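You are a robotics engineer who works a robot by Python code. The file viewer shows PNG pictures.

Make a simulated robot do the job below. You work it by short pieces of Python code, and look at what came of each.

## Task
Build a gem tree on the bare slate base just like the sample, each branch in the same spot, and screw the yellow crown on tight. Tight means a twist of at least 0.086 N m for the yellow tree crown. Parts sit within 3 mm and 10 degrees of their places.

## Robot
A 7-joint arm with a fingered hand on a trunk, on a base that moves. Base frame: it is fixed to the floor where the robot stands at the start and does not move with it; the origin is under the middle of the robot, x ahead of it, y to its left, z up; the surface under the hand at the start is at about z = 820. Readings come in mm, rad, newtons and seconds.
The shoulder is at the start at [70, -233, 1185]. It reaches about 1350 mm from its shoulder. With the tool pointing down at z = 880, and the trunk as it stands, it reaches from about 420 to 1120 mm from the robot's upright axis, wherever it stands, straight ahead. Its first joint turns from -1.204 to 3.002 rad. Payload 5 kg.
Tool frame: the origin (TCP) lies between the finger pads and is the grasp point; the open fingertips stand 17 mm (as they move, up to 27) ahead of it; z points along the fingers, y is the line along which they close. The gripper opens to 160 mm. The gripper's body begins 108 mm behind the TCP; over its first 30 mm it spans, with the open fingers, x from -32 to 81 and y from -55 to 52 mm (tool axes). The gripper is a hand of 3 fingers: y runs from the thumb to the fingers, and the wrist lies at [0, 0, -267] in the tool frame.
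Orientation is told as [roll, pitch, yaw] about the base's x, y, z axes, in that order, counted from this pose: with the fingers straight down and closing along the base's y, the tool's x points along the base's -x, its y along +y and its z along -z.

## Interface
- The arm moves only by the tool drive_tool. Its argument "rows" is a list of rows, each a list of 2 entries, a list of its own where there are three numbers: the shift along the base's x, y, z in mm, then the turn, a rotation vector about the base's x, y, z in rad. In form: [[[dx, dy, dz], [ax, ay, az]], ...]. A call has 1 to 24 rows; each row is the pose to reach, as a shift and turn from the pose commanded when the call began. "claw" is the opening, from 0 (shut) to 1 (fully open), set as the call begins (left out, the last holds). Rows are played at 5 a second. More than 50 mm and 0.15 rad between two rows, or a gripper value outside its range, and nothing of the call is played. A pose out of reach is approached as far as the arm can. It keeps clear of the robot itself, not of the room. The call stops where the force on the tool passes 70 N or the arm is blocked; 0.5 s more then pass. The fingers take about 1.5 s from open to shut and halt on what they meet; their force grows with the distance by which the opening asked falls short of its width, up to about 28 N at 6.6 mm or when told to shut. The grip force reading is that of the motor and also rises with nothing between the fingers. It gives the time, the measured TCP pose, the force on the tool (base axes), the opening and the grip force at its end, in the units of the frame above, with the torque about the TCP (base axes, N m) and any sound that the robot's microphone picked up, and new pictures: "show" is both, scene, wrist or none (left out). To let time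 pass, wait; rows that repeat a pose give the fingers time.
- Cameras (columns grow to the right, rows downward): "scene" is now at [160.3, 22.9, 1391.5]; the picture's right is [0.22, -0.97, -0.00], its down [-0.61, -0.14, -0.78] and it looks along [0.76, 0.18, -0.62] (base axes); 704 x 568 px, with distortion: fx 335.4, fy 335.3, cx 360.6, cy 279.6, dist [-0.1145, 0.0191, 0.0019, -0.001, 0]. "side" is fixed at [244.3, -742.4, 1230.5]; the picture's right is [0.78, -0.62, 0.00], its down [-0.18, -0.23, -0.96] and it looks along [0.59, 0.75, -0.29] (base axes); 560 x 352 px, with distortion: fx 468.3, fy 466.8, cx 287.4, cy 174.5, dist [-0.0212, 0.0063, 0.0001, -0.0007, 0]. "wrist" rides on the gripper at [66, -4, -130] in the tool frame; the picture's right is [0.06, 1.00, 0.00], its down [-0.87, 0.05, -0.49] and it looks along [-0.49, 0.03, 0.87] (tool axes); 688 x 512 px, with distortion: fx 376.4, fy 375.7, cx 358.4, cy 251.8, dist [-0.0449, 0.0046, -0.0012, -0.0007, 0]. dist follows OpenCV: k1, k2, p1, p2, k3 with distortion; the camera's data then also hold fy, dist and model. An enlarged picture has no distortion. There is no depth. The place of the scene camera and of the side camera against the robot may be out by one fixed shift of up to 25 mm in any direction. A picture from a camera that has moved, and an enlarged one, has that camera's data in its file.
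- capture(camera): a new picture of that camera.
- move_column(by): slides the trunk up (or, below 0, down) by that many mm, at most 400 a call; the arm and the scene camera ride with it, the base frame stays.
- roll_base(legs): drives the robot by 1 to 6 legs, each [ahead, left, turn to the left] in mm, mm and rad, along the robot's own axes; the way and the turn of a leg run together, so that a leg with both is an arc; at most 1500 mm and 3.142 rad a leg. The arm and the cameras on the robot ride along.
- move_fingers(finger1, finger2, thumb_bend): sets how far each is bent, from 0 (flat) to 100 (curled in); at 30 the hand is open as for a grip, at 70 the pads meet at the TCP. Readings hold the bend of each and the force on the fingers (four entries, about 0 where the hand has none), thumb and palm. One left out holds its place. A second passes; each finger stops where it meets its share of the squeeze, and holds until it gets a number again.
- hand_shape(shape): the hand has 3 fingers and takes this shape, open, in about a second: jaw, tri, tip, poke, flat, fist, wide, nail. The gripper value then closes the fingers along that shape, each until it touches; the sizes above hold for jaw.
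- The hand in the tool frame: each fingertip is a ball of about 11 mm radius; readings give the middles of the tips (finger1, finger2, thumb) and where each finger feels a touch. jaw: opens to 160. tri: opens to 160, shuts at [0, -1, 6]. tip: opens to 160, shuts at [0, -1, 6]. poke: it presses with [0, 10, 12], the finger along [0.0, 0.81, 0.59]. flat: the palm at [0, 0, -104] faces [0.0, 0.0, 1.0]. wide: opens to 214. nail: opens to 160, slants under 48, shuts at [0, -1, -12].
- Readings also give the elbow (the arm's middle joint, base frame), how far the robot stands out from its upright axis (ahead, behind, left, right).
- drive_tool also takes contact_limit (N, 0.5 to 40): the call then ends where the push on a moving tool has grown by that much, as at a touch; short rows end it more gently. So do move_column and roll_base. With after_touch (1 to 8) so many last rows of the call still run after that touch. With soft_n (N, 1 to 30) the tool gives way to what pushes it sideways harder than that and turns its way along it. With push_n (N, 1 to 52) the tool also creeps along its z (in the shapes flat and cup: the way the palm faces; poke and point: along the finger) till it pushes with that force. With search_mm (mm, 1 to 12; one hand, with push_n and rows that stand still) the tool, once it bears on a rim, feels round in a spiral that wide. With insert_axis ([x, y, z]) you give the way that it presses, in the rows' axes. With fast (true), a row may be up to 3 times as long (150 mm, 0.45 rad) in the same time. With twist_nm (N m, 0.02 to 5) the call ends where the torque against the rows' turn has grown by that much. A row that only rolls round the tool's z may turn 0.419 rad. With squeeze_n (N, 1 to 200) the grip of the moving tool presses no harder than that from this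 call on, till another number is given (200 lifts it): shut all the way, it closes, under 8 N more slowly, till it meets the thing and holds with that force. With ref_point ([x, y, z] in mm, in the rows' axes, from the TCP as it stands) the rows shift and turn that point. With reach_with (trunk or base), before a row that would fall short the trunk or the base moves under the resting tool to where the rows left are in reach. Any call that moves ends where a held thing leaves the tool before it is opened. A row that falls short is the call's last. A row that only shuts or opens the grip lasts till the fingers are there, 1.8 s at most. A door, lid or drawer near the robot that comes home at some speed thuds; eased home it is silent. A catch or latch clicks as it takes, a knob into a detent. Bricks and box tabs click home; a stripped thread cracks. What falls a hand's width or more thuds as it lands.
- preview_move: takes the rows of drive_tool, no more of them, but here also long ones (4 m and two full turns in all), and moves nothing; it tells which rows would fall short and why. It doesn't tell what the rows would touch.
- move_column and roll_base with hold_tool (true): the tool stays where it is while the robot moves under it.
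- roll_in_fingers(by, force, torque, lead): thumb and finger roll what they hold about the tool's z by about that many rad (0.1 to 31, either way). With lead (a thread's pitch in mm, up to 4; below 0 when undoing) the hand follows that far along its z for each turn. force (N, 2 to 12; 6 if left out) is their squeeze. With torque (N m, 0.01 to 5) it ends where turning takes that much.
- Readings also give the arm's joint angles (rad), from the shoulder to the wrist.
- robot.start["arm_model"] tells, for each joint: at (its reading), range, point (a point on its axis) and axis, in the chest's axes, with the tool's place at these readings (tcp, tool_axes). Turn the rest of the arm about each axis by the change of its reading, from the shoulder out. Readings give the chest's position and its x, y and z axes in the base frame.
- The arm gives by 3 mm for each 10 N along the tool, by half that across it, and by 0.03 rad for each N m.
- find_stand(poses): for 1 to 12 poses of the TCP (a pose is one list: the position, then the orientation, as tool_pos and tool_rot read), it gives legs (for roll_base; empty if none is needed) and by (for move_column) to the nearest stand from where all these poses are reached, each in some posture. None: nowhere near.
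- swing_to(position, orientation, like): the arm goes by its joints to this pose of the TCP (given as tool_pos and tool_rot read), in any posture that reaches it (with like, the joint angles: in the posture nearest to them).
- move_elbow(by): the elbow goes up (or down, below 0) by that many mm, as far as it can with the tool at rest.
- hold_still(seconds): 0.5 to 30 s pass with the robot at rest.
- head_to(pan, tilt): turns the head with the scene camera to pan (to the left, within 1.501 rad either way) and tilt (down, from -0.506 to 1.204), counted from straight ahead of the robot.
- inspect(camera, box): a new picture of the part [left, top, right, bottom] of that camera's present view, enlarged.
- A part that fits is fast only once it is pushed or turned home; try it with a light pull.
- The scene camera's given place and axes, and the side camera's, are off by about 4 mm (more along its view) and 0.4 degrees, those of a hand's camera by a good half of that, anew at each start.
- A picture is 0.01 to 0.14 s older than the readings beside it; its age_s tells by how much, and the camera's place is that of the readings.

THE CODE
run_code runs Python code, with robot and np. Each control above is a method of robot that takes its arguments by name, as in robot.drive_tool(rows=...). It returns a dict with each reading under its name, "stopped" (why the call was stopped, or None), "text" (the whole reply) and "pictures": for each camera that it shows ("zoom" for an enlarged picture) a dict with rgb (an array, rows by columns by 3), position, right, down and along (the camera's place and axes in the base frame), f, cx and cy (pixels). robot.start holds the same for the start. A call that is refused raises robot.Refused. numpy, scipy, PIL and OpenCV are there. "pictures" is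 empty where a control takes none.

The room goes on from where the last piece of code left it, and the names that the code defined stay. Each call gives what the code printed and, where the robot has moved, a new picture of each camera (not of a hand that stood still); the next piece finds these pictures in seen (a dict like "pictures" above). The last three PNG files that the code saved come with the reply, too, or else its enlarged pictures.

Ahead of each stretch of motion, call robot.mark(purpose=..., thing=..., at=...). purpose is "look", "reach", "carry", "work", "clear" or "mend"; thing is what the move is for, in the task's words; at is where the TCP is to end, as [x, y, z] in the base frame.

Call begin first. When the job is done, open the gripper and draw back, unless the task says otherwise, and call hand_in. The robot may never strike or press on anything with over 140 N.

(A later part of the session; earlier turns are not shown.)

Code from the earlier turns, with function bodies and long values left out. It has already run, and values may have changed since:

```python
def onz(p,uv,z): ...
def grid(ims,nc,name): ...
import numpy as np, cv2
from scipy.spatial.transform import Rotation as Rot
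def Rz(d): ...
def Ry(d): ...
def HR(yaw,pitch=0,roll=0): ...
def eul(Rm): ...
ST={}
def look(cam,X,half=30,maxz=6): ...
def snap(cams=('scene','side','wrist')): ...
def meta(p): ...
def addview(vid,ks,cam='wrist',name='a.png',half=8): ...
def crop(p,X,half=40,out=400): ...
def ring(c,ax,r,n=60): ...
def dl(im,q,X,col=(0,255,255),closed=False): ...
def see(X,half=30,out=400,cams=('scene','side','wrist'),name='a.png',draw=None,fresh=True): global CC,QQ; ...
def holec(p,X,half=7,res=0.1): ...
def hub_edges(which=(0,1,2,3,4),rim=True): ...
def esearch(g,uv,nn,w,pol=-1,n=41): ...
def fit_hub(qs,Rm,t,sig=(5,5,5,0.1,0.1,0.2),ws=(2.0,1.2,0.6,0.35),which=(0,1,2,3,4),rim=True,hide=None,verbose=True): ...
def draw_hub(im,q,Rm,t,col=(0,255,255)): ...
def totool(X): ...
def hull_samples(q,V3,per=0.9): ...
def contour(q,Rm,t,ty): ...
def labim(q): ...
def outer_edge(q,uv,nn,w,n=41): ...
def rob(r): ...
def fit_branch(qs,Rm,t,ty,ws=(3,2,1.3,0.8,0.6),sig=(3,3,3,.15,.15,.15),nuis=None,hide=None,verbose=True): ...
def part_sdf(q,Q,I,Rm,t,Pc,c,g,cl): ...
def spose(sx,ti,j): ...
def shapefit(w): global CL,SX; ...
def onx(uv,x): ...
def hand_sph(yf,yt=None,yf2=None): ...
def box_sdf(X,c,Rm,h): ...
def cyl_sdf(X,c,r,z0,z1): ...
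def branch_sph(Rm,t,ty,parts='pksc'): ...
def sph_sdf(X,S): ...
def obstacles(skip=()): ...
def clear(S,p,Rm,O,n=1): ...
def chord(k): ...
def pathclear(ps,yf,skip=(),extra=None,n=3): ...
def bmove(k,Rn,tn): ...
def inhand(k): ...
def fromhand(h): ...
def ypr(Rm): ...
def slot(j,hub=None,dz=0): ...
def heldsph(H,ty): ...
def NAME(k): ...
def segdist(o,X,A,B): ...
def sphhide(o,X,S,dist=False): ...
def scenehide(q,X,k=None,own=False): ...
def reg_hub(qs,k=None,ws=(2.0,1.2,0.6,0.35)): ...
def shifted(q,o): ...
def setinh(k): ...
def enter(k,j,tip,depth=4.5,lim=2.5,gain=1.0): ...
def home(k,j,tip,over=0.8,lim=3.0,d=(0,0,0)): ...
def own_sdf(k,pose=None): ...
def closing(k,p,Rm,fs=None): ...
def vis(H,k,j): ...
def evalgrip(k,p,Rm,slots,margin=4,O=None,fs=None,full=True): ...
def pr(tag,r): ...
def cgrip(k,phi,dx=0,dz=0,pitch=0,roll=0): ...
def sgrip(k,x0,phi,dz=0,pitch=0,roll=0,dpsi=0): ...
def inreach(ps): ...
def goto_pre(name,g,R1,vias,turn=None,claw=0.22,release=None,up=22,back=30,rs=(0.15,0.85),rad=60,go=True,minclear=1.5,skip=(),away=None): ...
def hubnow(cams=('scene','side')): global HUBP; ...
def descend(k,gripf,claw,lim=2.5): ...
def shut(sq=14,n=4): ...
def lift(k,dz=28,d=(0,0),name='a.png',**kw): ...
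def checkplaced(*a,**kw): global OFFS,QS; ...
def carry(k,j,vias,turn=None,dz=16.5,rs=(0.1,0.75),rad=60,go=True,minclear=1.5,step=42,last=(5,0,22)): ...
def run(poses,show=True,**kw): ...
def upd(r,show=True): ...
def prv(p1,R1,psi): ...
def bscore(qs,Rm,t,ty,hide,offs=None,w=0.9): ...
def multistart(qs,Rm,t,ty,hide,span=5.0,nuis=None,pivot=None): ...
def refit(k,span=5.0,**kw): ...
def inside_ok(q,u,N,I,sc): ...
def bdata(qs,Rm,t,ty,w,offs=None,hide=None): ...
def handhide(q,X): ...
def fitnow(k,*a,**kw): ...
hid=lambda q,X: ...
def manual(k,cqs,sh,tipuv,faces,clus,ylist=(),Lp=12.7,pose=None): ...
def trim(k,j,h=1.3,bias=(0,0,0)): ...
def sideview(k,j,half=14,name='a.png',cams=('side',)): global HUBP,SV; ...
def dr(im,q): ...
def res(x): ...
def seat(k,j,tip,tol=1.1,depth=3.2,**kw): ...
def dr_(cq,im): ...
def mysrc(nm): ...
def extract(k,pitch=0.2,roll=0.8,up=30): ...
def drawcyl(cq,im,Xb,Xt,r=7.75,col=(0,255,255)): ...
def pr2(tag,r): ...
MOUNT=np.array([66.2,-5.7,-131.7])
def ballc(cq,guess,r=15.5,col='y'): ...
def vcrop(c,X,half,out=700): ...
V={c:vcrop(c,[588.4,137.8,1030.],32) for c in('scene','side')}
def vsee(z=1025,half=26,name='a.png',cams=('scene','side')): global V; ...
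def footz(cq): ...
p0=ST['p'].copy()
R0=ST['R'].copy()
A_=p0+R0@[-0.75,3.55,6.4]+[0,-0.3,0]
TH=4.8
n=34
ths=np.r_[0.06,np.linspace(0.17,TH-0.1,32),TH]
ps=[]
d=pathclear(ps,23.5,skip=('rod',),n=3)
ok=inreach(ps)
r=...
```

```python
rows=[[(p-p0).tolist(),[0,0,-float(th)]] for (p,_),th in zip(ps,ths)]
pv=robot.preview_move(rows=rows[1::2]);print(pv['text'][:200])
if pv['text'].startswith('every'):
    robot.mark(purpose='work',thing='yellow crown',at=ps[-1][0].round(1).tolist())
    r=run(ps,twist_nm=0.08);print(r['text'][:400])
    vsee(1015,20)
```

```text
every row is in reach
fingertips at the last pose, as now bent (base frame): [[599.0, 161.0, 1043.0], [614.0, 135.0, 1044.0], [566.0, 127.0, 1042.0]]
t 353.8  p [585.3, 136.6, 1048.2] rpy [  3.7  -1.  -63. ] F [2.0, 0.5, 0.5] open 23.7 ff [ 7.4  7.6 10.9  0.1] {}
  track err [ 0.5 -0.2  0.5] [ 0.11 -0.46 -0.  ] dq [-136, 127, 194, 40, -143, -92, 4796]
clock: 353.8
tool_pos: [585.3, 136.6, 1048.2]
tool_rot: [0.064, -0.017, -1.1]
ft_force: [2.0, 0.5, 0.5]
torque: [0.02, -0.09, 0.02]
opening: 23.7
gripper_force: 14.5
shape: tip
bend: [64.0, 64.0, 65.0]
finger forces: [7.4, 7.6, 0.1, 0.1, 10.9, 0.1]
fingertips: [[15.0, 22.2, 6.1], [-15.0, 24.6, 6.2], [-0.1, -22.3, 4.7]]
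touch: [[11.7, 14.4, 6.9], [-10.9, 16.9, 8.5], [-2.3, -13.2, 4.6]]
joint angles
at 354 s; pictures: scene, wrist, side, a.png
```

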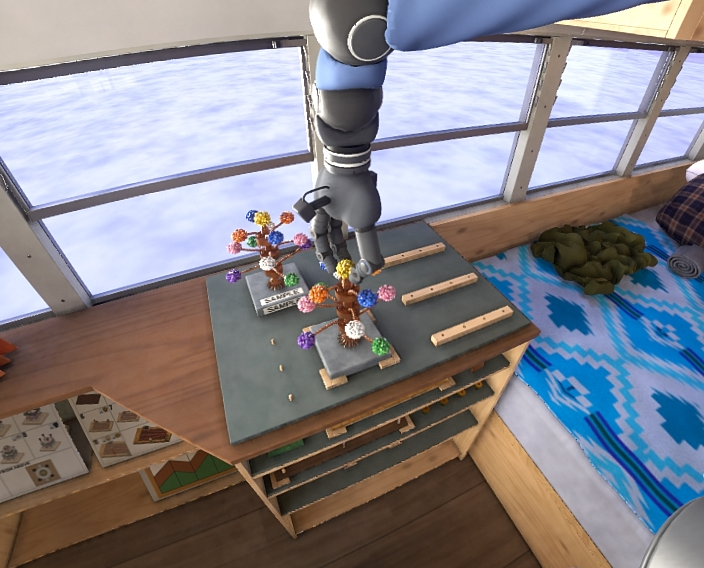

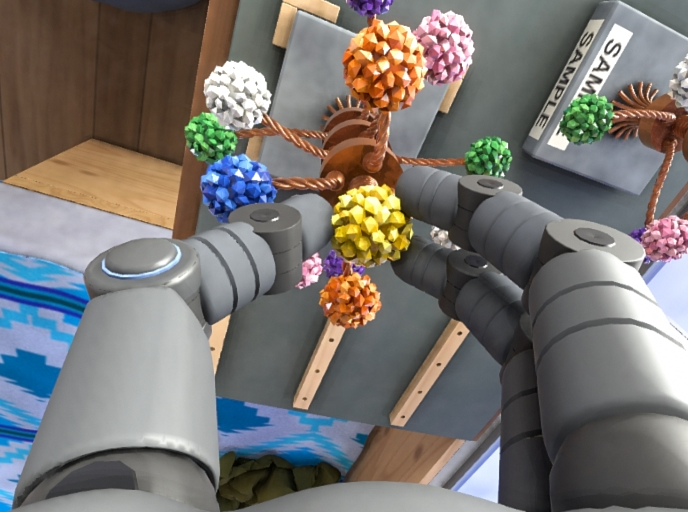

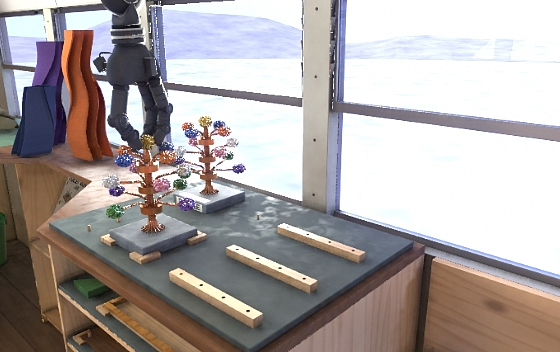

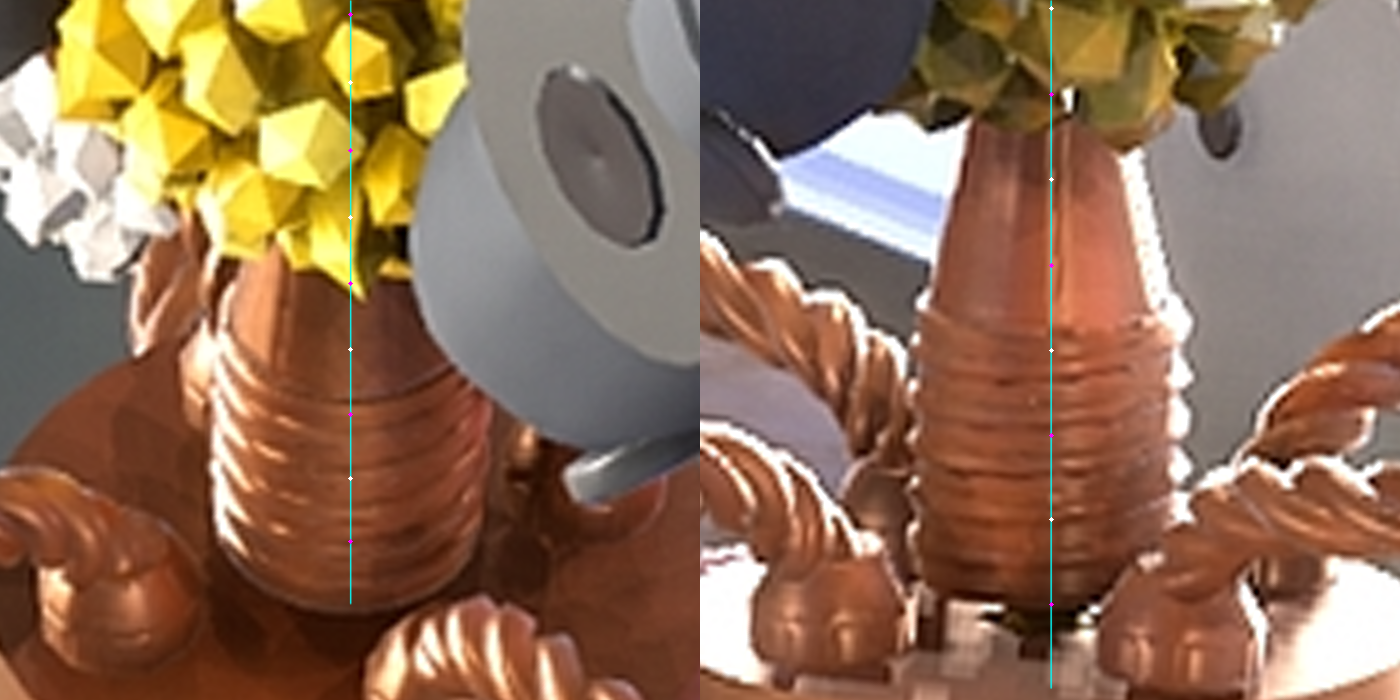

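```python
CMDP=[ps[-1][0].copy(),ps[-1][1].copy()]      # last commanded pose
BT_=np.array([-0.3,2.7,6.6])                    # where the ball sits best in the hand
AXC=A_+np.array([0.4,0.1,-0.62])                # ball centre in the commanded frame
def orbit(psi,z): 
    Rm=HR(psi);return np.r_[AXC[:2],z]-Rm@BT_,Rm
def play(poses,turns,**kw):
    """rows relative to the last commanded pose; turns = unwrapped yaw change of each row (rad)"""
    P,Q=CMDP;rows=[]
    for (p,Rm),th in zip(poses,turns):
        if abs(th)<2.5: rv=Rot.from_matrix(Rm@Q.T).as_rotvec()
        else:
            rv=Rot.from_matrix(Rm@Q.T).as_rotvec();n_=np.linalg.norm(rv)
            cands=[rv/n_*(n_+2*np.pi*m) for m in(-1,0,1)];rv=min(cands,key=lambda c:abs(c[2]-th))
        rows.append([(p-P).tolist(),rv.tolist()])
    try: r=robot.drive_tool(rows=rows,**kw)
    except robot.Refused as e:
        print('refused:',str(e)[:200]);return None
    upd(r);print('   torque',r['torque'],'tips',r['fingertips'])
    if not r['stopped']: CMDP[:]=[poses[-1][0].copy(),poses[-1][1].copy()]
    else: CMDP[:]=[ST['p'].copy(),ST['R'].copy()]
    return r
psi0=212-np.degrees(4.8);PSH,PSL=248,-66
pre_=[(CMDP[0].copy(),CMDP[1].copy()),orbit(psi0+5,AXC[2])]
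psis=np.r_[psi0+5+np.array([12,32]),np.linspace(psi0+60,PSH-12,12),PSH]
back=[orbit(a,AXC[2]) for a in psis];print(np.diff(np.r_[psi0+5,psis]).max())
d=pathclear(pre_[1:]+back,26.5,skip=('rod',),n=3)
if d>3:
    robot.mark(purpose='work',thing='yellow crown',at=back[-1][0].round(1).tolist())
    r=play(pre_,[0,0.09],claw=0.2)
    r=play(back,np.radians(psis-psi0-5))
```

```text
23.0
clear [((6.4, 8), 'blueM'), ((6.8, 0), 'blueL'), ((7.0, 5), 'orangeL')]
t 355.3  p [587.1, 136.8, 1048.6] rpy [  0.1  -0.1 -58. ] F [-1.3, 0.2, 0.3] open 31.7 ff [0.  0.1 0.  0. ] {}
   torque [0.01, 0.02, -0.02] tips [[14.9, 25.8, 6.3], [-14.4, 27.4, 5.5], [0.3, -28.6, 5.3]]
t 358.8  p [586.9, 139.6, 1049.2] rpy [   0.1   -0.1 -111.8] F [0.2, -0.3, -0.7] open 31.7 ff [0. 0. 0. 0.] {}
   torque [0.0, 0.05, -0.02] tips [[14.9, 25.8, 6.3], [-14.4, 27.4, 5.5], [0.3, -28.6, 5.3]]
at 359 s; pictures: scene, wrist, side
```

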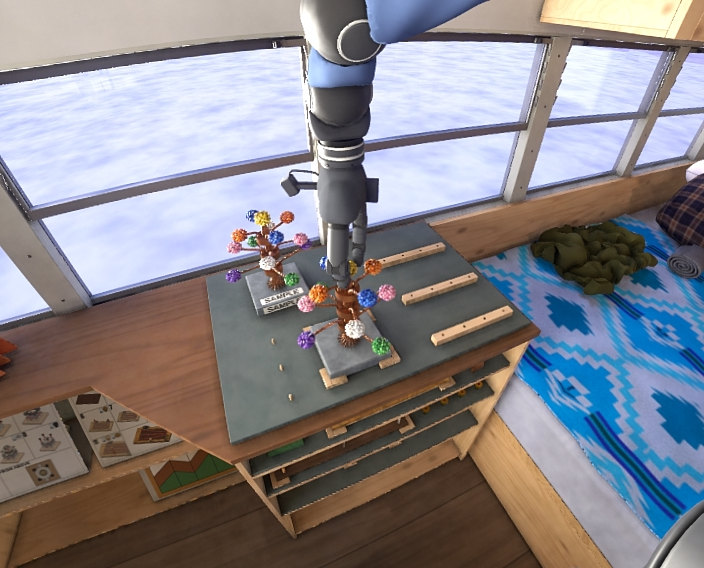

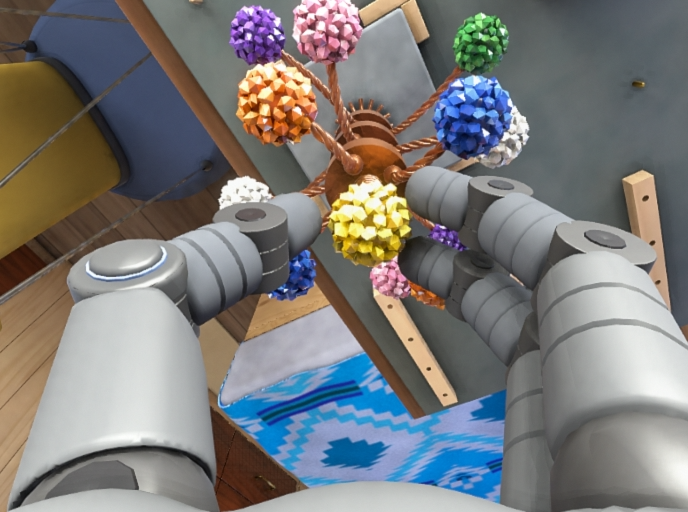

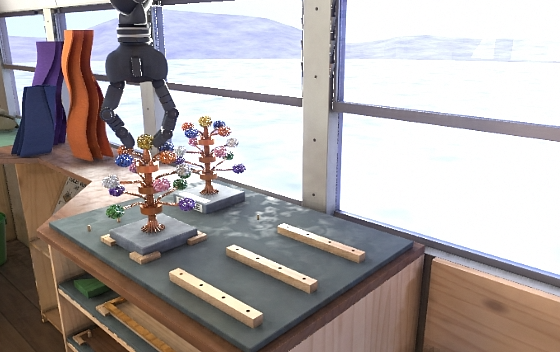

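```python
def ballhand(z):
    snap(('wrist',));cq=crop(look('wrist',[588.4,137.8,z],24),np.array([588.4,137.8,z]),24,400);uv,rr=ballc(cq,None);Xw=onz(cq,uv,z)
    ct=ST['R'].T@(Xw-cq['position'])+MOUNT;print('ball in hand',ct.round(1),'r',(rr/cq['f']*np.linalg.norm(Xw-cq['position'])).round(1),Xw.round(1));return ct,cq
ct,cq=ballhand(1043.3);vsee(1022,26,name='b.png');grid([cq['rgb']],1,'a.png')
```

```text
ball in hand [-0.3  2.9  6.4] r 16.2 [ 588.   137.4 1043.3]
at 359 s; pictures: b.png, a.png
```

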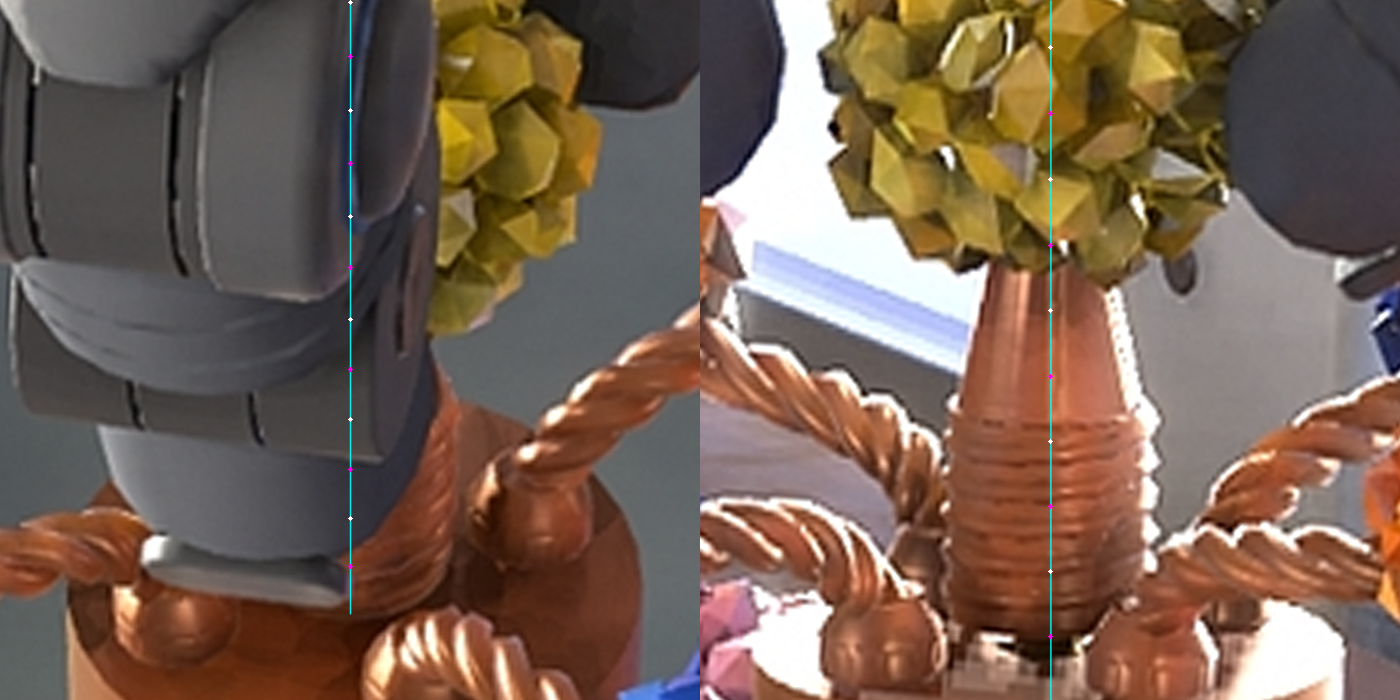

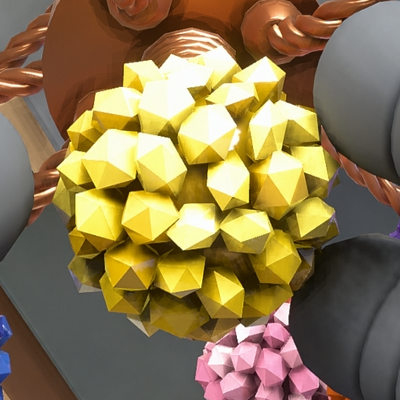

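```python
TURNED=4.8
def stroke(a0,a1,step=23.5,sq=6,tw=0.08,ease=True):
    global TURNED
    n=int(np.ceil((a0-a1-24)/step));ps_=np.r_[a0,a0,np.linspace(a0-12,a1+12,n+1),a1]
    th=np.radians(a0-ps_);poses=[orbit(a,AXC[2]-t/6.283*0.8) for a,t in zip(ps_,th)]
    robot.mark(purpose='work',thing='yellow crown',at=poses[-1][0].round(1).tolist())
    q7=ST['joint angles'][6];r=play(poses,-th,claw=0.0,squeeze_n=sq,twist_nm=tw);dq=ST['joint angles'][6]-q7
    TURNED+=dq;AXC[2]-=dq/6.283*0.8;print('   turned',round(dq,2),'total',round(TURNED,2));return r
def rewind(a1):
    a0=np.degrees(eul(CMDP[1]))[2];a0=a0+360 if a0<-90 else a0
    n=int(np.ceil((a1-a0-24)/23.5));ps_=np.r_[np.linspace(a0+12,a1-12,n+1),a1]
    poses=[(CMDP[0].copy(),CMDP[1].copy())]+[orbit(a,AXC[2]) for a in ps_]
    robot.mark(purpose='work',thing='yellow crown',at=poses[-1][0].round(1).tolist())
    return play(poses,np.r_[0,np.radians(ps_-a0)],claw=0.2)
r=stroke(PSH,PSL)
vsee(1015,20);ct,cq=ballhand(1043.3-0.7)
```

```text
t 363.3  p [587.6, 137.3, 1048.1] rpy [ -0.1  -0.1 -66.5] F [-1.1, -1.6, 0.0] open 23.2 ff [2.8 3.1 6.5 0. ] {}
   torque [-0.03, 0.01, 0.03] tips [[15.3, 22.8, 5.6], [-15.3, 24.1, 5.5], [-0.2, -24.3, 5.2]]
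   turned 5.44 total 10.24
ball in hand [0.3 3.1 5.3] r 16.4 [ 587.   138.2 1042.6]
at 363 s; pictures: scene, wrist, side, a.png
```

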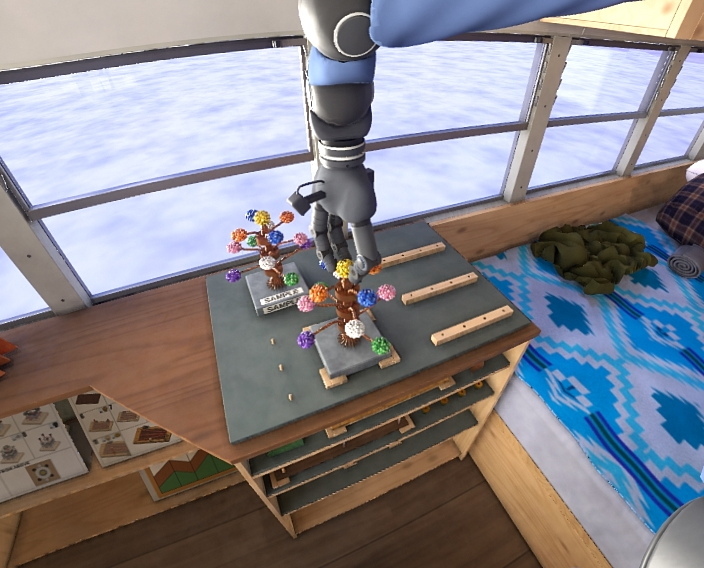

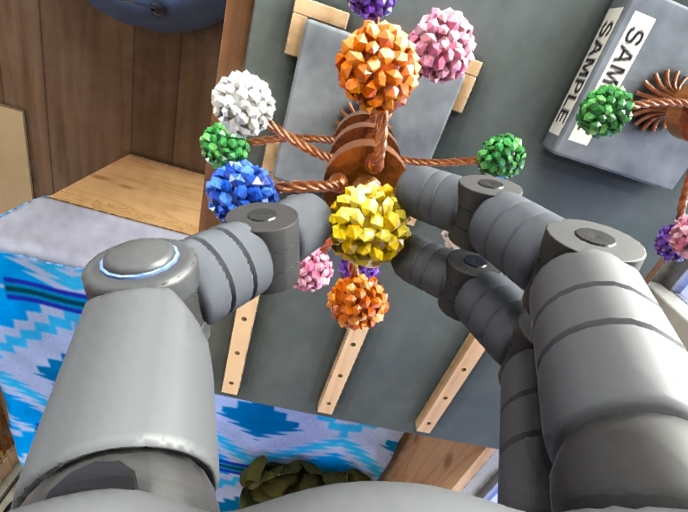

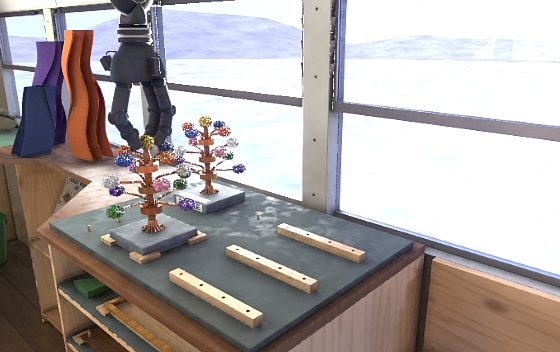

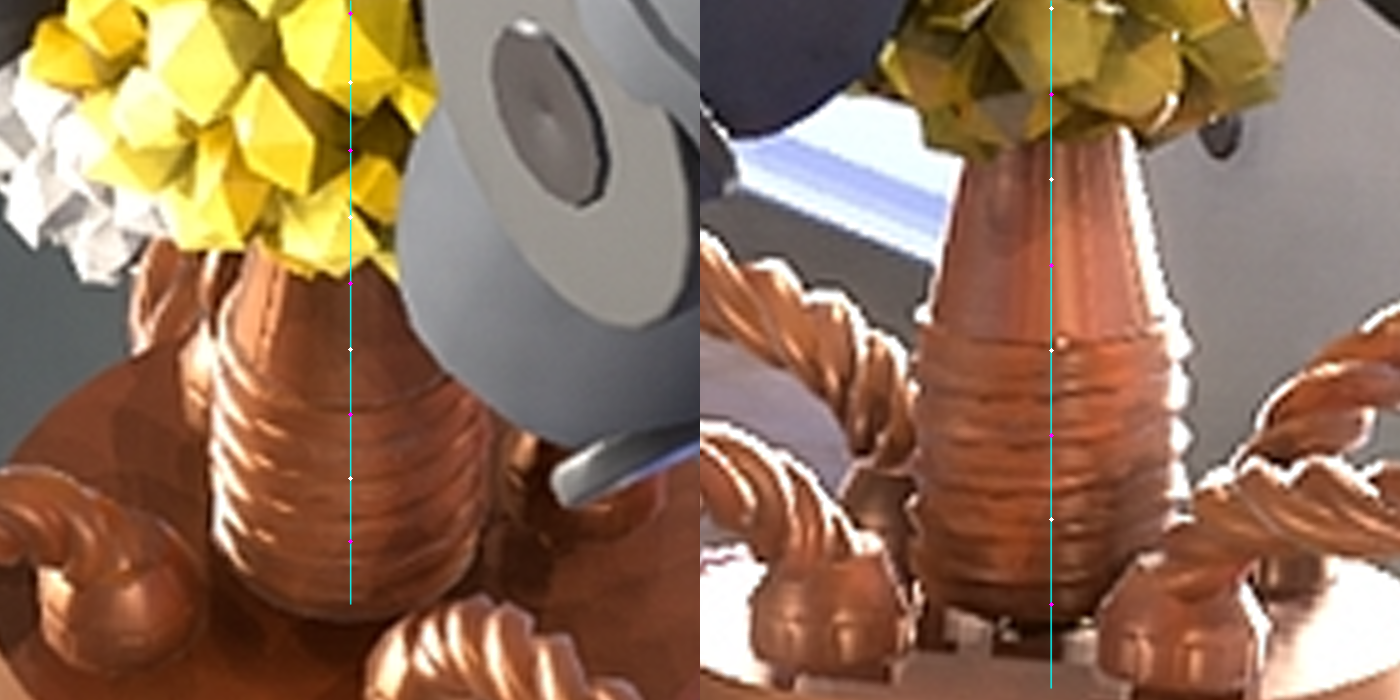

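```python
r=rewind(PSH)
if r and not r['stopped']:
    ct,cq=ballhand(1042.6)
    if abs(ct[0]+0.3)<1.6 and abs(ct[1]-2.8)<1.6:
        r=stroke(PSH,PSL)
vsee(1015,20)
```

```text
t 367.7  p [585.6, 139.4, 1047.1] rpy [   0.1   -0.1 -112. ] F [0.4, 0.2, -0.4] open 31.4 ff [0.1 0.  0.  0.1] {}
   torque [-0.02, -0.02, 0.01] tips [[14.8, 25.6, 5.9], [-14.8, 27.5, 5.4], [-0.2, -27.8, 5.0]]
ball in hand [-0.2  3.6  5.9] r 16.7 [ 588.5  137.3 1042.6]
t 372.1  p [587.7, 138.9, 1048.3] rpy [  0.    0.1 -66.3] F [-2.5, -0.3, 0.0] open 24.6 ff [2.5 2.8 6.3 0. ] {}
   torque [-0.01, 0.03, 0.0] tips [[14.4, 20.5, 5.9], [-14.7, 23.2, 6.0], [-0.1, -24.5, 5.3]]
   turned 5.44 total 15.68
at 372 s; pictures: scene, wrist, side, a.png
```

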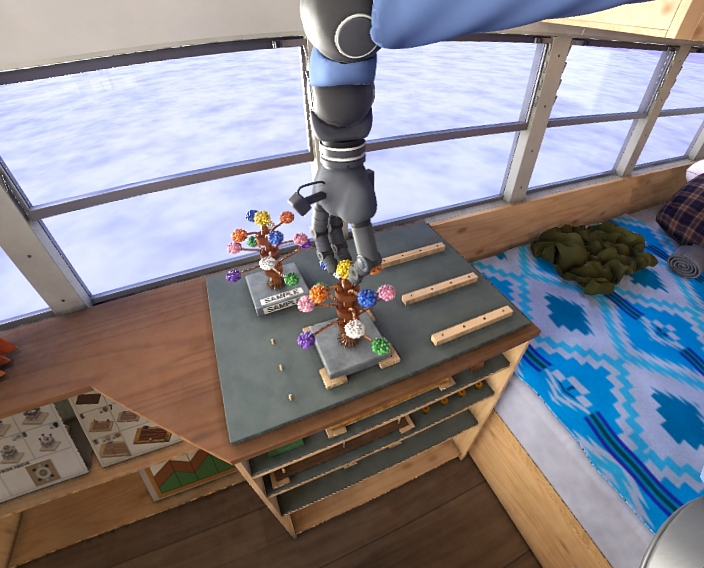

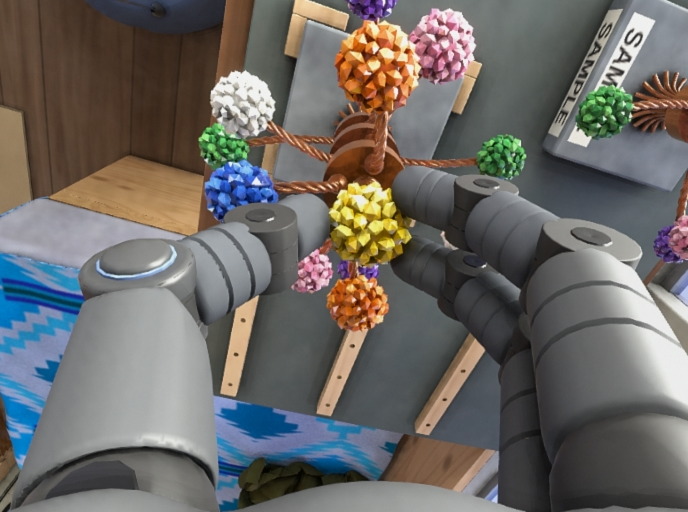

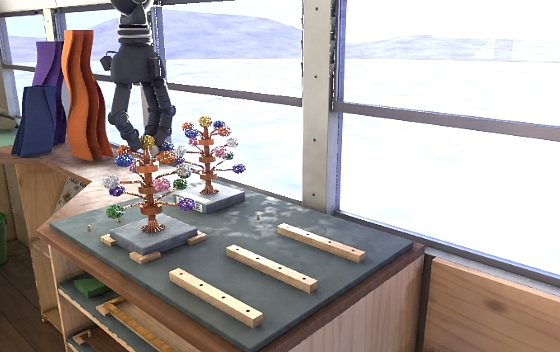

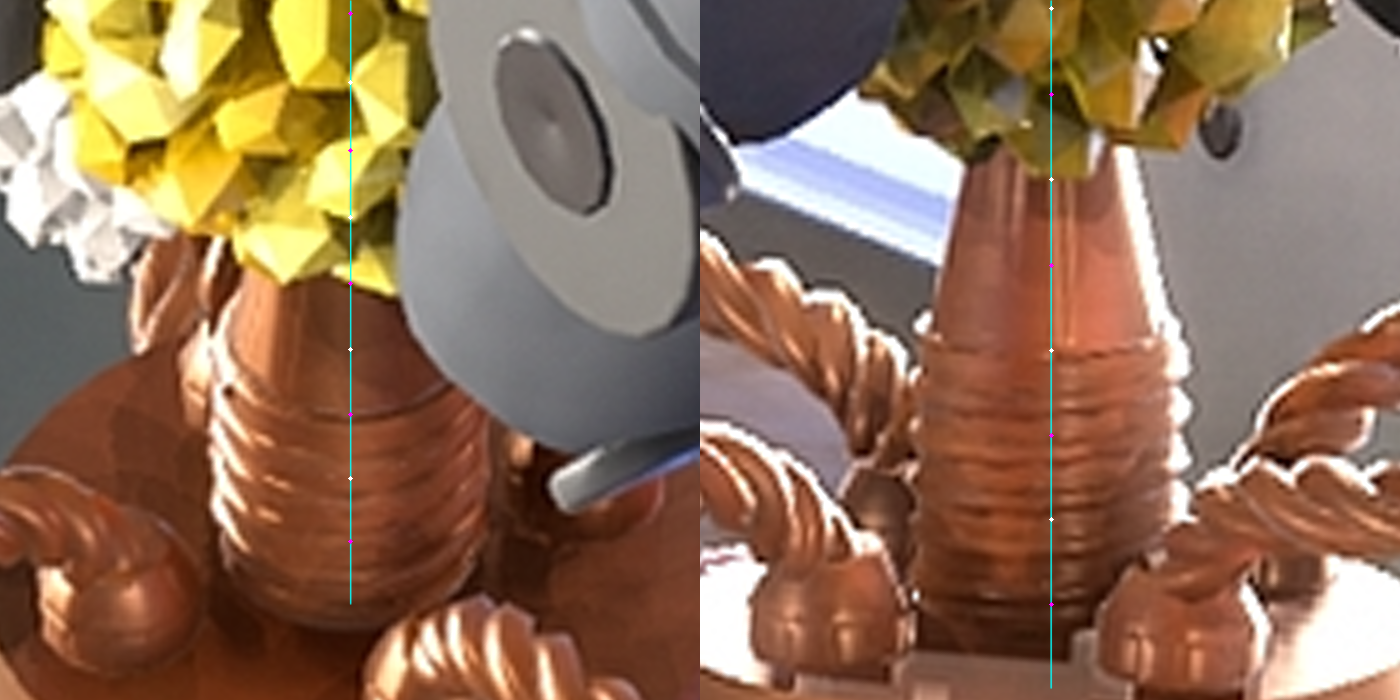

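```python
def stroke2(angles,sq,tw,still=2):
    global TURNED
    a0=angles[0];ps_=np.r_[[a0]*still,angles[1:]];th=np.radians(a0-ps_);poses=[orbit(a,AXC[2]-t/6.283*0.8) for a,t in zip(ps_,th)]
    robot.mark(purpose='work',thing='yellow crown',at=poses[-1][0].round(1).tolist())
    q7=ST['joint angles'][6];r=play(poses,-th,claw=0.0,squeeze_n=sq,twist_nm=tw);dq=ST['joint angles'][6]-q7
    TURNED+=dq;AXC[2]-=dq/6.283*0.8;print('   turned',round(dq,2),'total',round(TURNED,2),r['stopped']);return r
r=rewind(PSH)
if r and not r['stopped']:
    ct,cq=ballhand(1041.9);grid([cq['rgb']],1,'b.png')
    if abs(ct[0]+0.3)<1.6 and abs(ct[1]-2.8)<1.6:
        ang=np.r_[PSH,PSH-12-23.5*np.arange(6),np.linspace(PSH-129.5-13,PSL,16)];print(len(ang))
        r=stroke2(ang,6,0.07)
vsee(1015,20);ct,cq2=ballhand(1041.3);grid([cq['rgb'],cq2['rgb']],2,'b.png')
```

```text
t 376.6  p [587.2, 138.2, 1047.8] rpy [   0.    -0.1 -111.8] F [0.6, -0.4, -0.1] open 30.6 ff [0. 0. 0. 0.] {}
   torque [-0.03, 0.03, -0.03] tips [[15.1, 25.9, 5.6], [-15.1, 25.6, 7.0], [0.1, -28.3, 5.3]]
ball in hand [0.2 2.5 6.9] r 16.4 [ 589.   137.9 1041.9]
23
t 382.4  p [587.2, 136.4, 1047.3] rpy [ -0.1  -0.1 -65.8] F [1.3, -0.3, 0.4] open 23.6 ff [3.6 4.  5.1 0.1] {}
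   torque [-0.04, 0.0, 0.03] tips [[15.1, 22.2, 5.7], [-15.2, 22.7, 6.6], [0.1, -23.0, 4.5]]
   turned 5.44 total 21.12 None
ball in hand [1.3 2.9 5.3] r 16.3 [ 587.7  139.  1041.3]
at 382 s; pictures: scene, wrist, side, a.png, b.png
```

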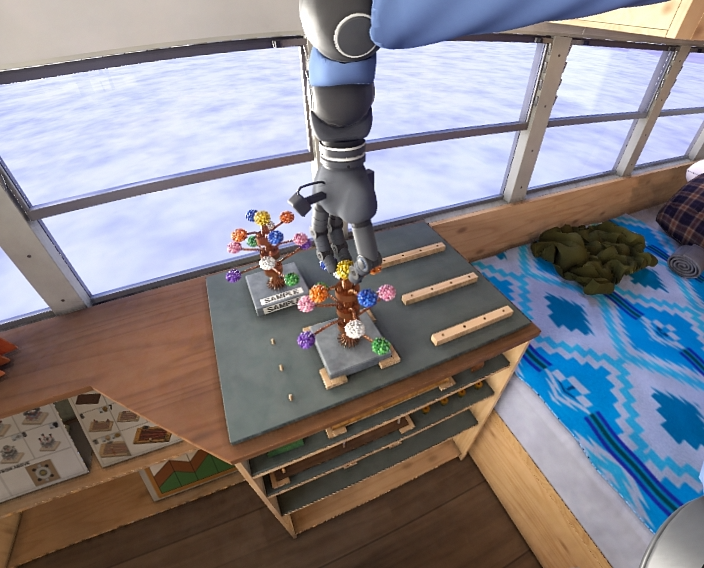

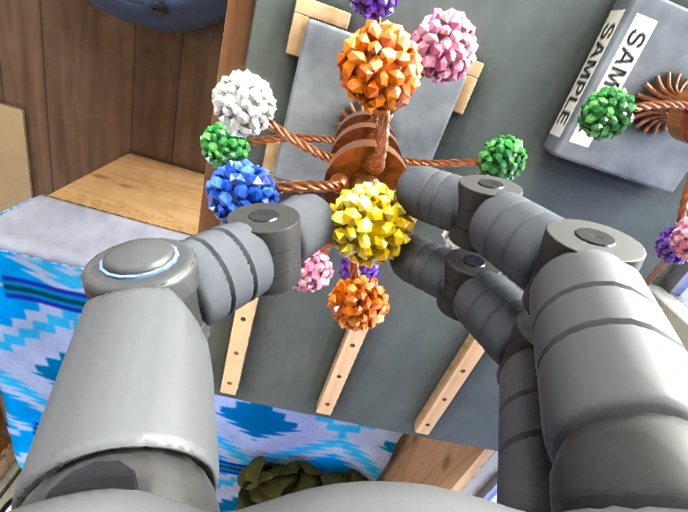

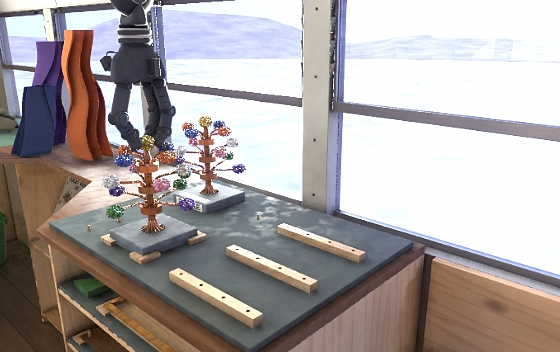

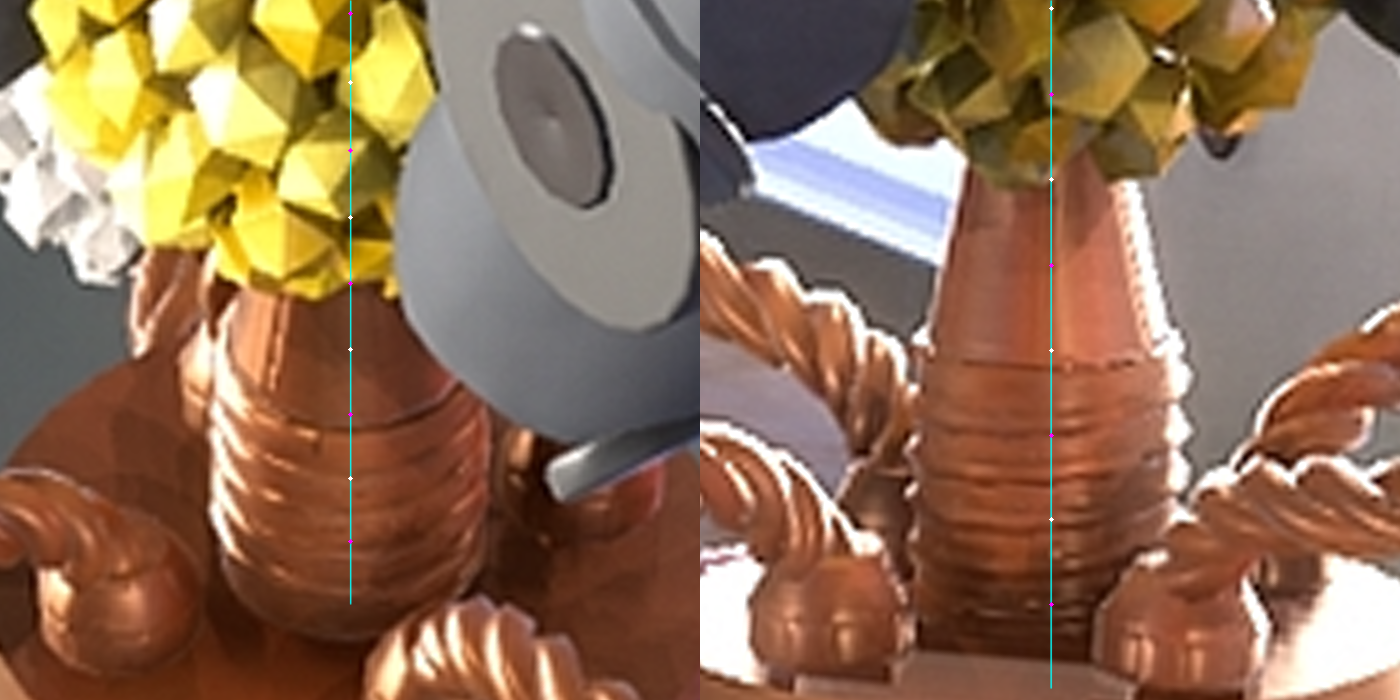

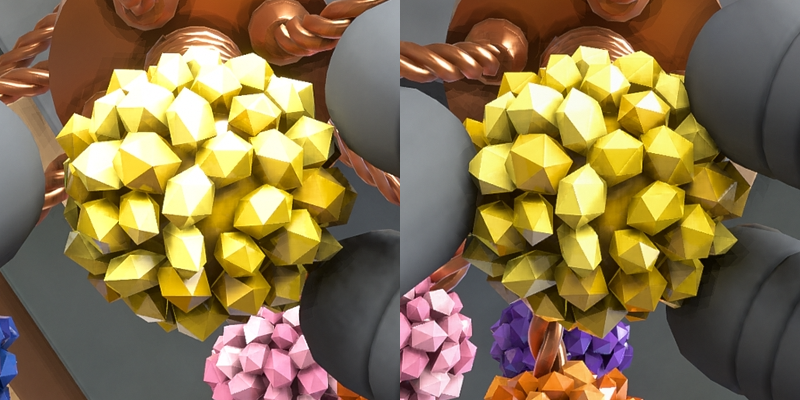

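```python
r=rewind(PSH)
if r and not r['stopped']:
    ct,cq=ballhand(1041.3)
    if abs(ct[0]+0.3)<1.8 and abs(ct[1]-2.8)<1.6:
        ang=PSH-6.5*np.arange(23)
        r=stroke2(ang,10,0.08);print(r['text'][:300])
vsee(1015,20);ct,cq2=ballhand(1041.0);grid([cq['rgb'],cq2['rgb']],2,'b.png')
```

```text
t 386.9  p [587.4, 138.4, 1047.0] rpy [   0.    -0.1 -112.1] F [0.3, 0.3, -0.3] open 31.6 ff [0.1 0.1 0.  0.2] {}
   torque [-0.01, 0.0, 0.01] tips [[14.4, 25.6, 5.4], [-14.9, 26.4, 6.9], [0.1, -26.3, 4.8]]
ball in hand [0.5 2.3 6.3] r 16.7 [ 589.   139.5 1041.3]
t 392.8  p [591.7, 138.7, 1047.0] rpy [  0.2  -0.1 105.1] F [-1.1, -0.8, 0.7] open 23.6 ff [4.6 5.1 7.5 0.1] {}
   torque [0.03, -0.03, 0.02] tips [[14.9, 22.0, 5.5], [-14.6, 21.3, 7.7], [-0.7, -22.5, 4.5]]
   turned 2.46 total 23.58 None
clock: 392.8
tool_pos: [591.7, 138.7, 1047.0]
tool_rot: [0.004, -0.002, 1.835]
ft_force: [-1.1, -0.8, 0.7]
torque: [0.03, -0.03, 0.02]
opening: 23.6
gripper_force: 7.2
shape: tip
bend: [64.0, 64.0, 64.0]
finger forces: [4.6, 5.1, 0.0, 0.0, 7.5, 0.1]
fingertips: [[14.9, 22.0, 5.5], [-14.6, 21.3, 7.7]
ball in hand [1.7 2.1 5. ] r 16.1 [ 589.2  136.  1041. ]
at 393 s; pictures: scene, wrist, side, a.png, b.png
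```

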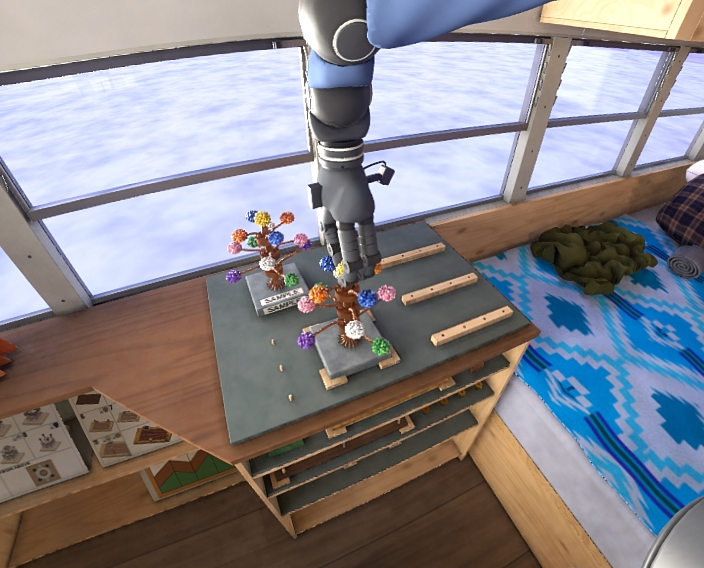

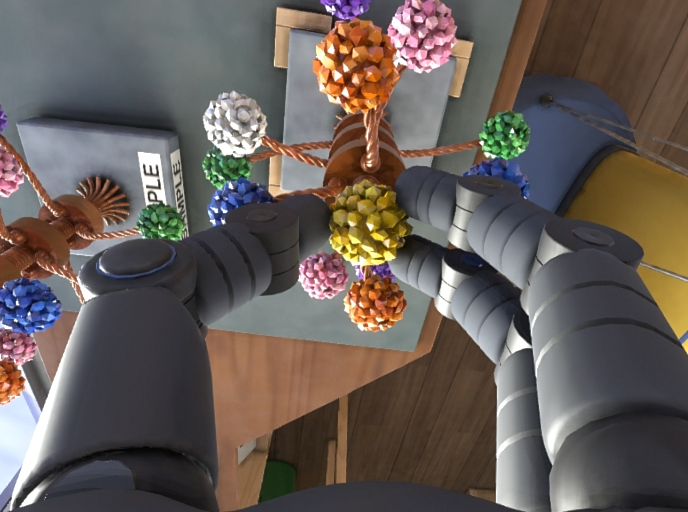

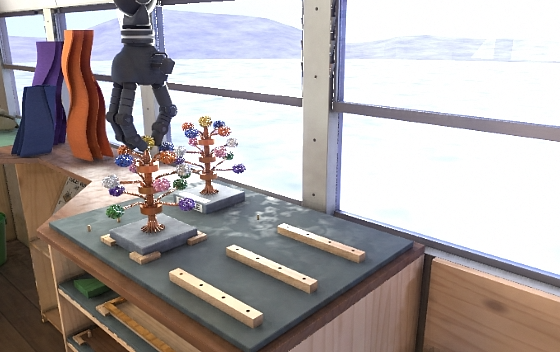

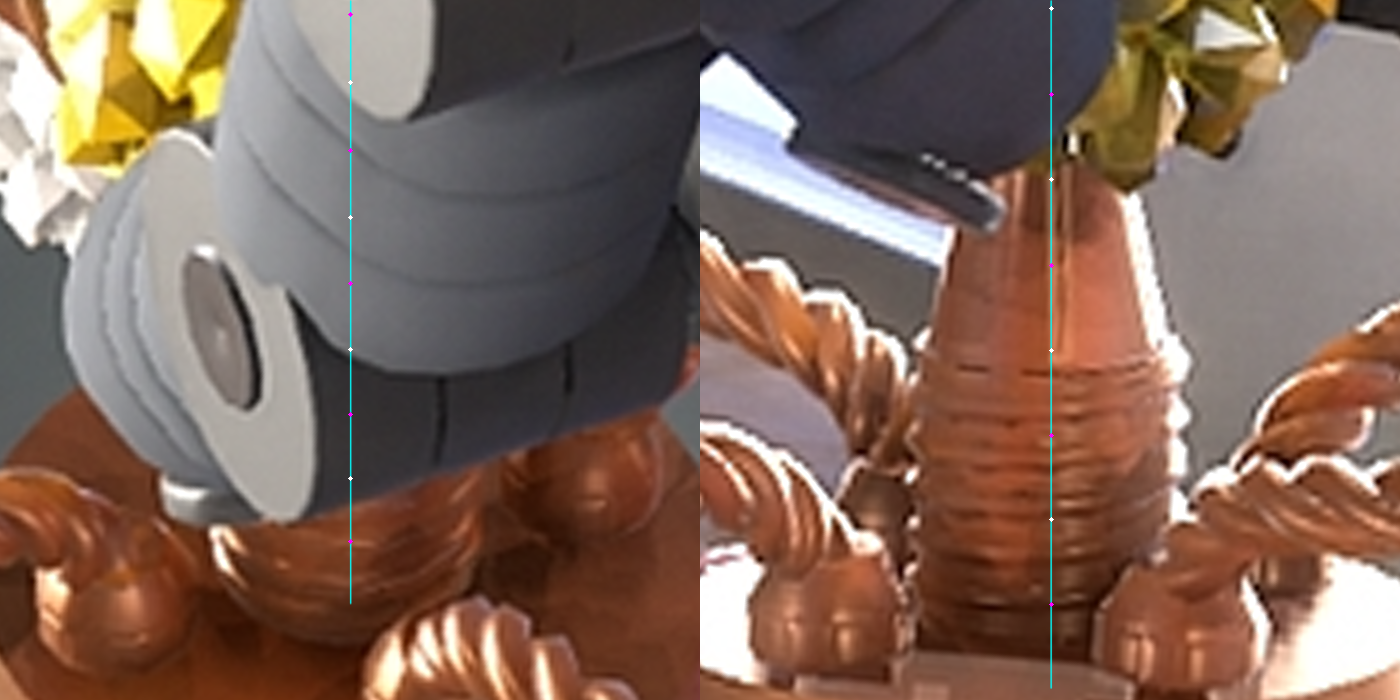

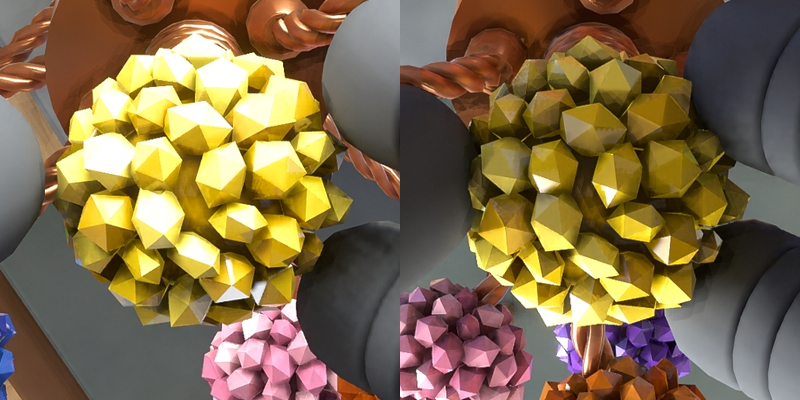

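```python
for n in ['stroke2','play','orbit','rewind','ballhand','upd']:
    try: print(mysrc(n))
    except Exception as e: print(n,e)
print(ST.keys()); print(CMDP); print(TURNED)
```

```text
[(202, "def stroke2(angles,sq,tw,still=2):\n    global TURNED\n    a0=angles[0];ps_=np.r_[[a0]*still,angles[1:]];th=np.radians(a0-ps_);poses=[orbit(a,AXC[2]-t/6.283*0.8) for a,t in zip(ps_,th)]\n    robot.mark(purpose='work',thing='yellow crown',at=poses[-1][0].round(1).tolist())\n    q7=ST['joint angles'][6];r=play(poses,-th,claw=0.0,squeeze_n=sq,twist_nm=tw);dq=ST['joint angles'][6]-q7\n    TURNED+=dq;AXC[2]-=dq/6.283*0.8;print('   turned',round(dq,2),'total',round(TURNED,2),r['stopped']);return r\n")]
[(198, 'def play(poses,turns,**kw):\n    """rows relative to the last commanded pose; turns = unwrapped yaw change of each row (rad)"""\n    P,Q=CMDP;rows=[]\n    for (p,Rm),th in zip(poses,turns):\n        if abs(th)<2.5: rv=Rot.from_matrix(Rm@Q.T).as_rotvec()\n        else:\n            rv=Rot.from_matrix(Rm@Q.T).as_rotvec();n_=np.linalg.norm(rv)\n            cands=[rv/n_*(n_+2*np.pi*m) for m in(-1,0,1)];rv=min(cands,key=lambda c:abs(c[2]-th))\n        rows.append([(p-P).tolist(),rv.tolist()])\n    try: r=robot.drive_tool(rows=rows,**kw)\n    except robot.Refused as e:\n        print(\'refused:\',str(e)[:200]);return None\n    upd(r);print(\'   torque\',r[\'torque\'],\'tips\',r[\'fingertips\'])\n    if not r[\'stopped\']: CMDP[:]=[poses[-1][0].copy(),poses[-1][1].copy()]\n    else: CMDP[:]=[ST[\'p\'].copy(),ST[\'R\'].copy()]\n    return r\n')]
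[(198, 'def orbit(psi,z): \n    Rm=HR(psi);return np.r_[AXC[:2],z]-Rm@BT_,Rm\n')]
[(200, "def rewind(a1):\n    a0=np.degrees(eul(CMDP[1]))[2];a0=a0+360 if a0<-90 else a0\n    n=int(np.ceil((a1-a0-24)/23.5));ps_=np.r_[np.linspace(a0+12,a1-12,n+1),a1]\n    poses=[(CMDP[0].copy(),CMDP[1].copy())]+[orbit(a,AXC[2]) for a in ps_]\n    robot.mark(purpose='work',thing='yellow crown',at=poses[-1][0].round(1).tolist())\n    return play(poses,np.r_[0,np.radians(ps_-a0)],claw=0.2)\n")]
[(199, "def ballhand(z):\n    snap(('wrist',));cq=crop(look('wrist',[588.4,137.8,z],24),np.array([588.4,137.8,z]),24,400);uv,rr=ballc(cq,None);Xw=onz(cq,uv,z)\n    ct=ST['R'].T@(Xw-cq['position'])+MOUNT;print('ball in hand',ct.round(1),'r',(rr/cq['f']*np.linalg.norm(Xw-cq['position'])).round(1),Xw.round(1));return ct,cq\n")]
[(14, "def upd(r,show=True):\n    ST.update({k:v for k,v in r.items() if k not in('pictures','text')})\n    ST['p']=np.array(r['tool_pos'],float);ST['R']=toolR(r['tool_rot']);LOG.append({k:v for k,v in r.items() if k!='pictures'})\n    if show: print('t',r['clock'],'stop',r['stopped'],'p',r['tool_pos'],'rpy',np.degrees(r['tool_rot']).round(1),'F',r['ft_force'],'T',r['torque'],'open',r['opening'],'gf',r['gripper_force'],'ff',r['finger forces'],'\\n  tips',r['fingertips'],'q',r['joint angles'],{k:v for k,v in r.items() if k not in robot.start})\n    return r\n"), (57, "def upd(r,show=True):\n    ST.update({k:v for k,v in r.items() if k not in('pictures','text')})\n    ST['p']=np.array(r['tool_pos'],float);ST['R']=toolR(r['tool_rot']);LOG.append({k:v for k,v in r.items() if k!='pictures'})\n    if show: print('t',r['clock'],(r['stopped'] or '')[:60],'p',r['tool_pos'],'rpy',np.degrees(r['tool_rot']).round(1),'F',r['ft_force'],'open',r['opening'],'ff',np.array(r['finger forces'])[[0,1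,4,5]],{k:v for k,v in r.items() if k not in robot.start and not k.startswith(('joints','stopped','mean','touch'))})\n    return r\n")]
dict_keys(['stopped', 'clock', 'tool_pos', 'tool_rot', 'ft_force', 'torque', 'opening', 'gripper_force', 'shape', 'bend', 'finger forces', 'fingertips', 'joint angles', 'elbow', 'trunk travel left (down, up)', 'robot x, y, heading', 'stands out', 'chest position', 'chest axes', 'head pan, tilt', 'arm_model', 'p', 'R', "joints allow a turn about the tool's z of", 'mean force', 'touch', 'stopped in row 7', 'stopped in row 19', 'stopped in row 5', 'stopped in row 3', 'stopped in row 17', 'stopped in row 6', 'stopped in row 4'])
[array([ 591.339,  138.253, 1046.205]), array([[ 0.259, -0.966,  0.   ],
       [-0.966, -0.259,  0.   ],
       [ 0.   ,  0.   , -1.   ]])]
23.578000000000003
at 393 s; pictures: none, as the robot has not moved
```

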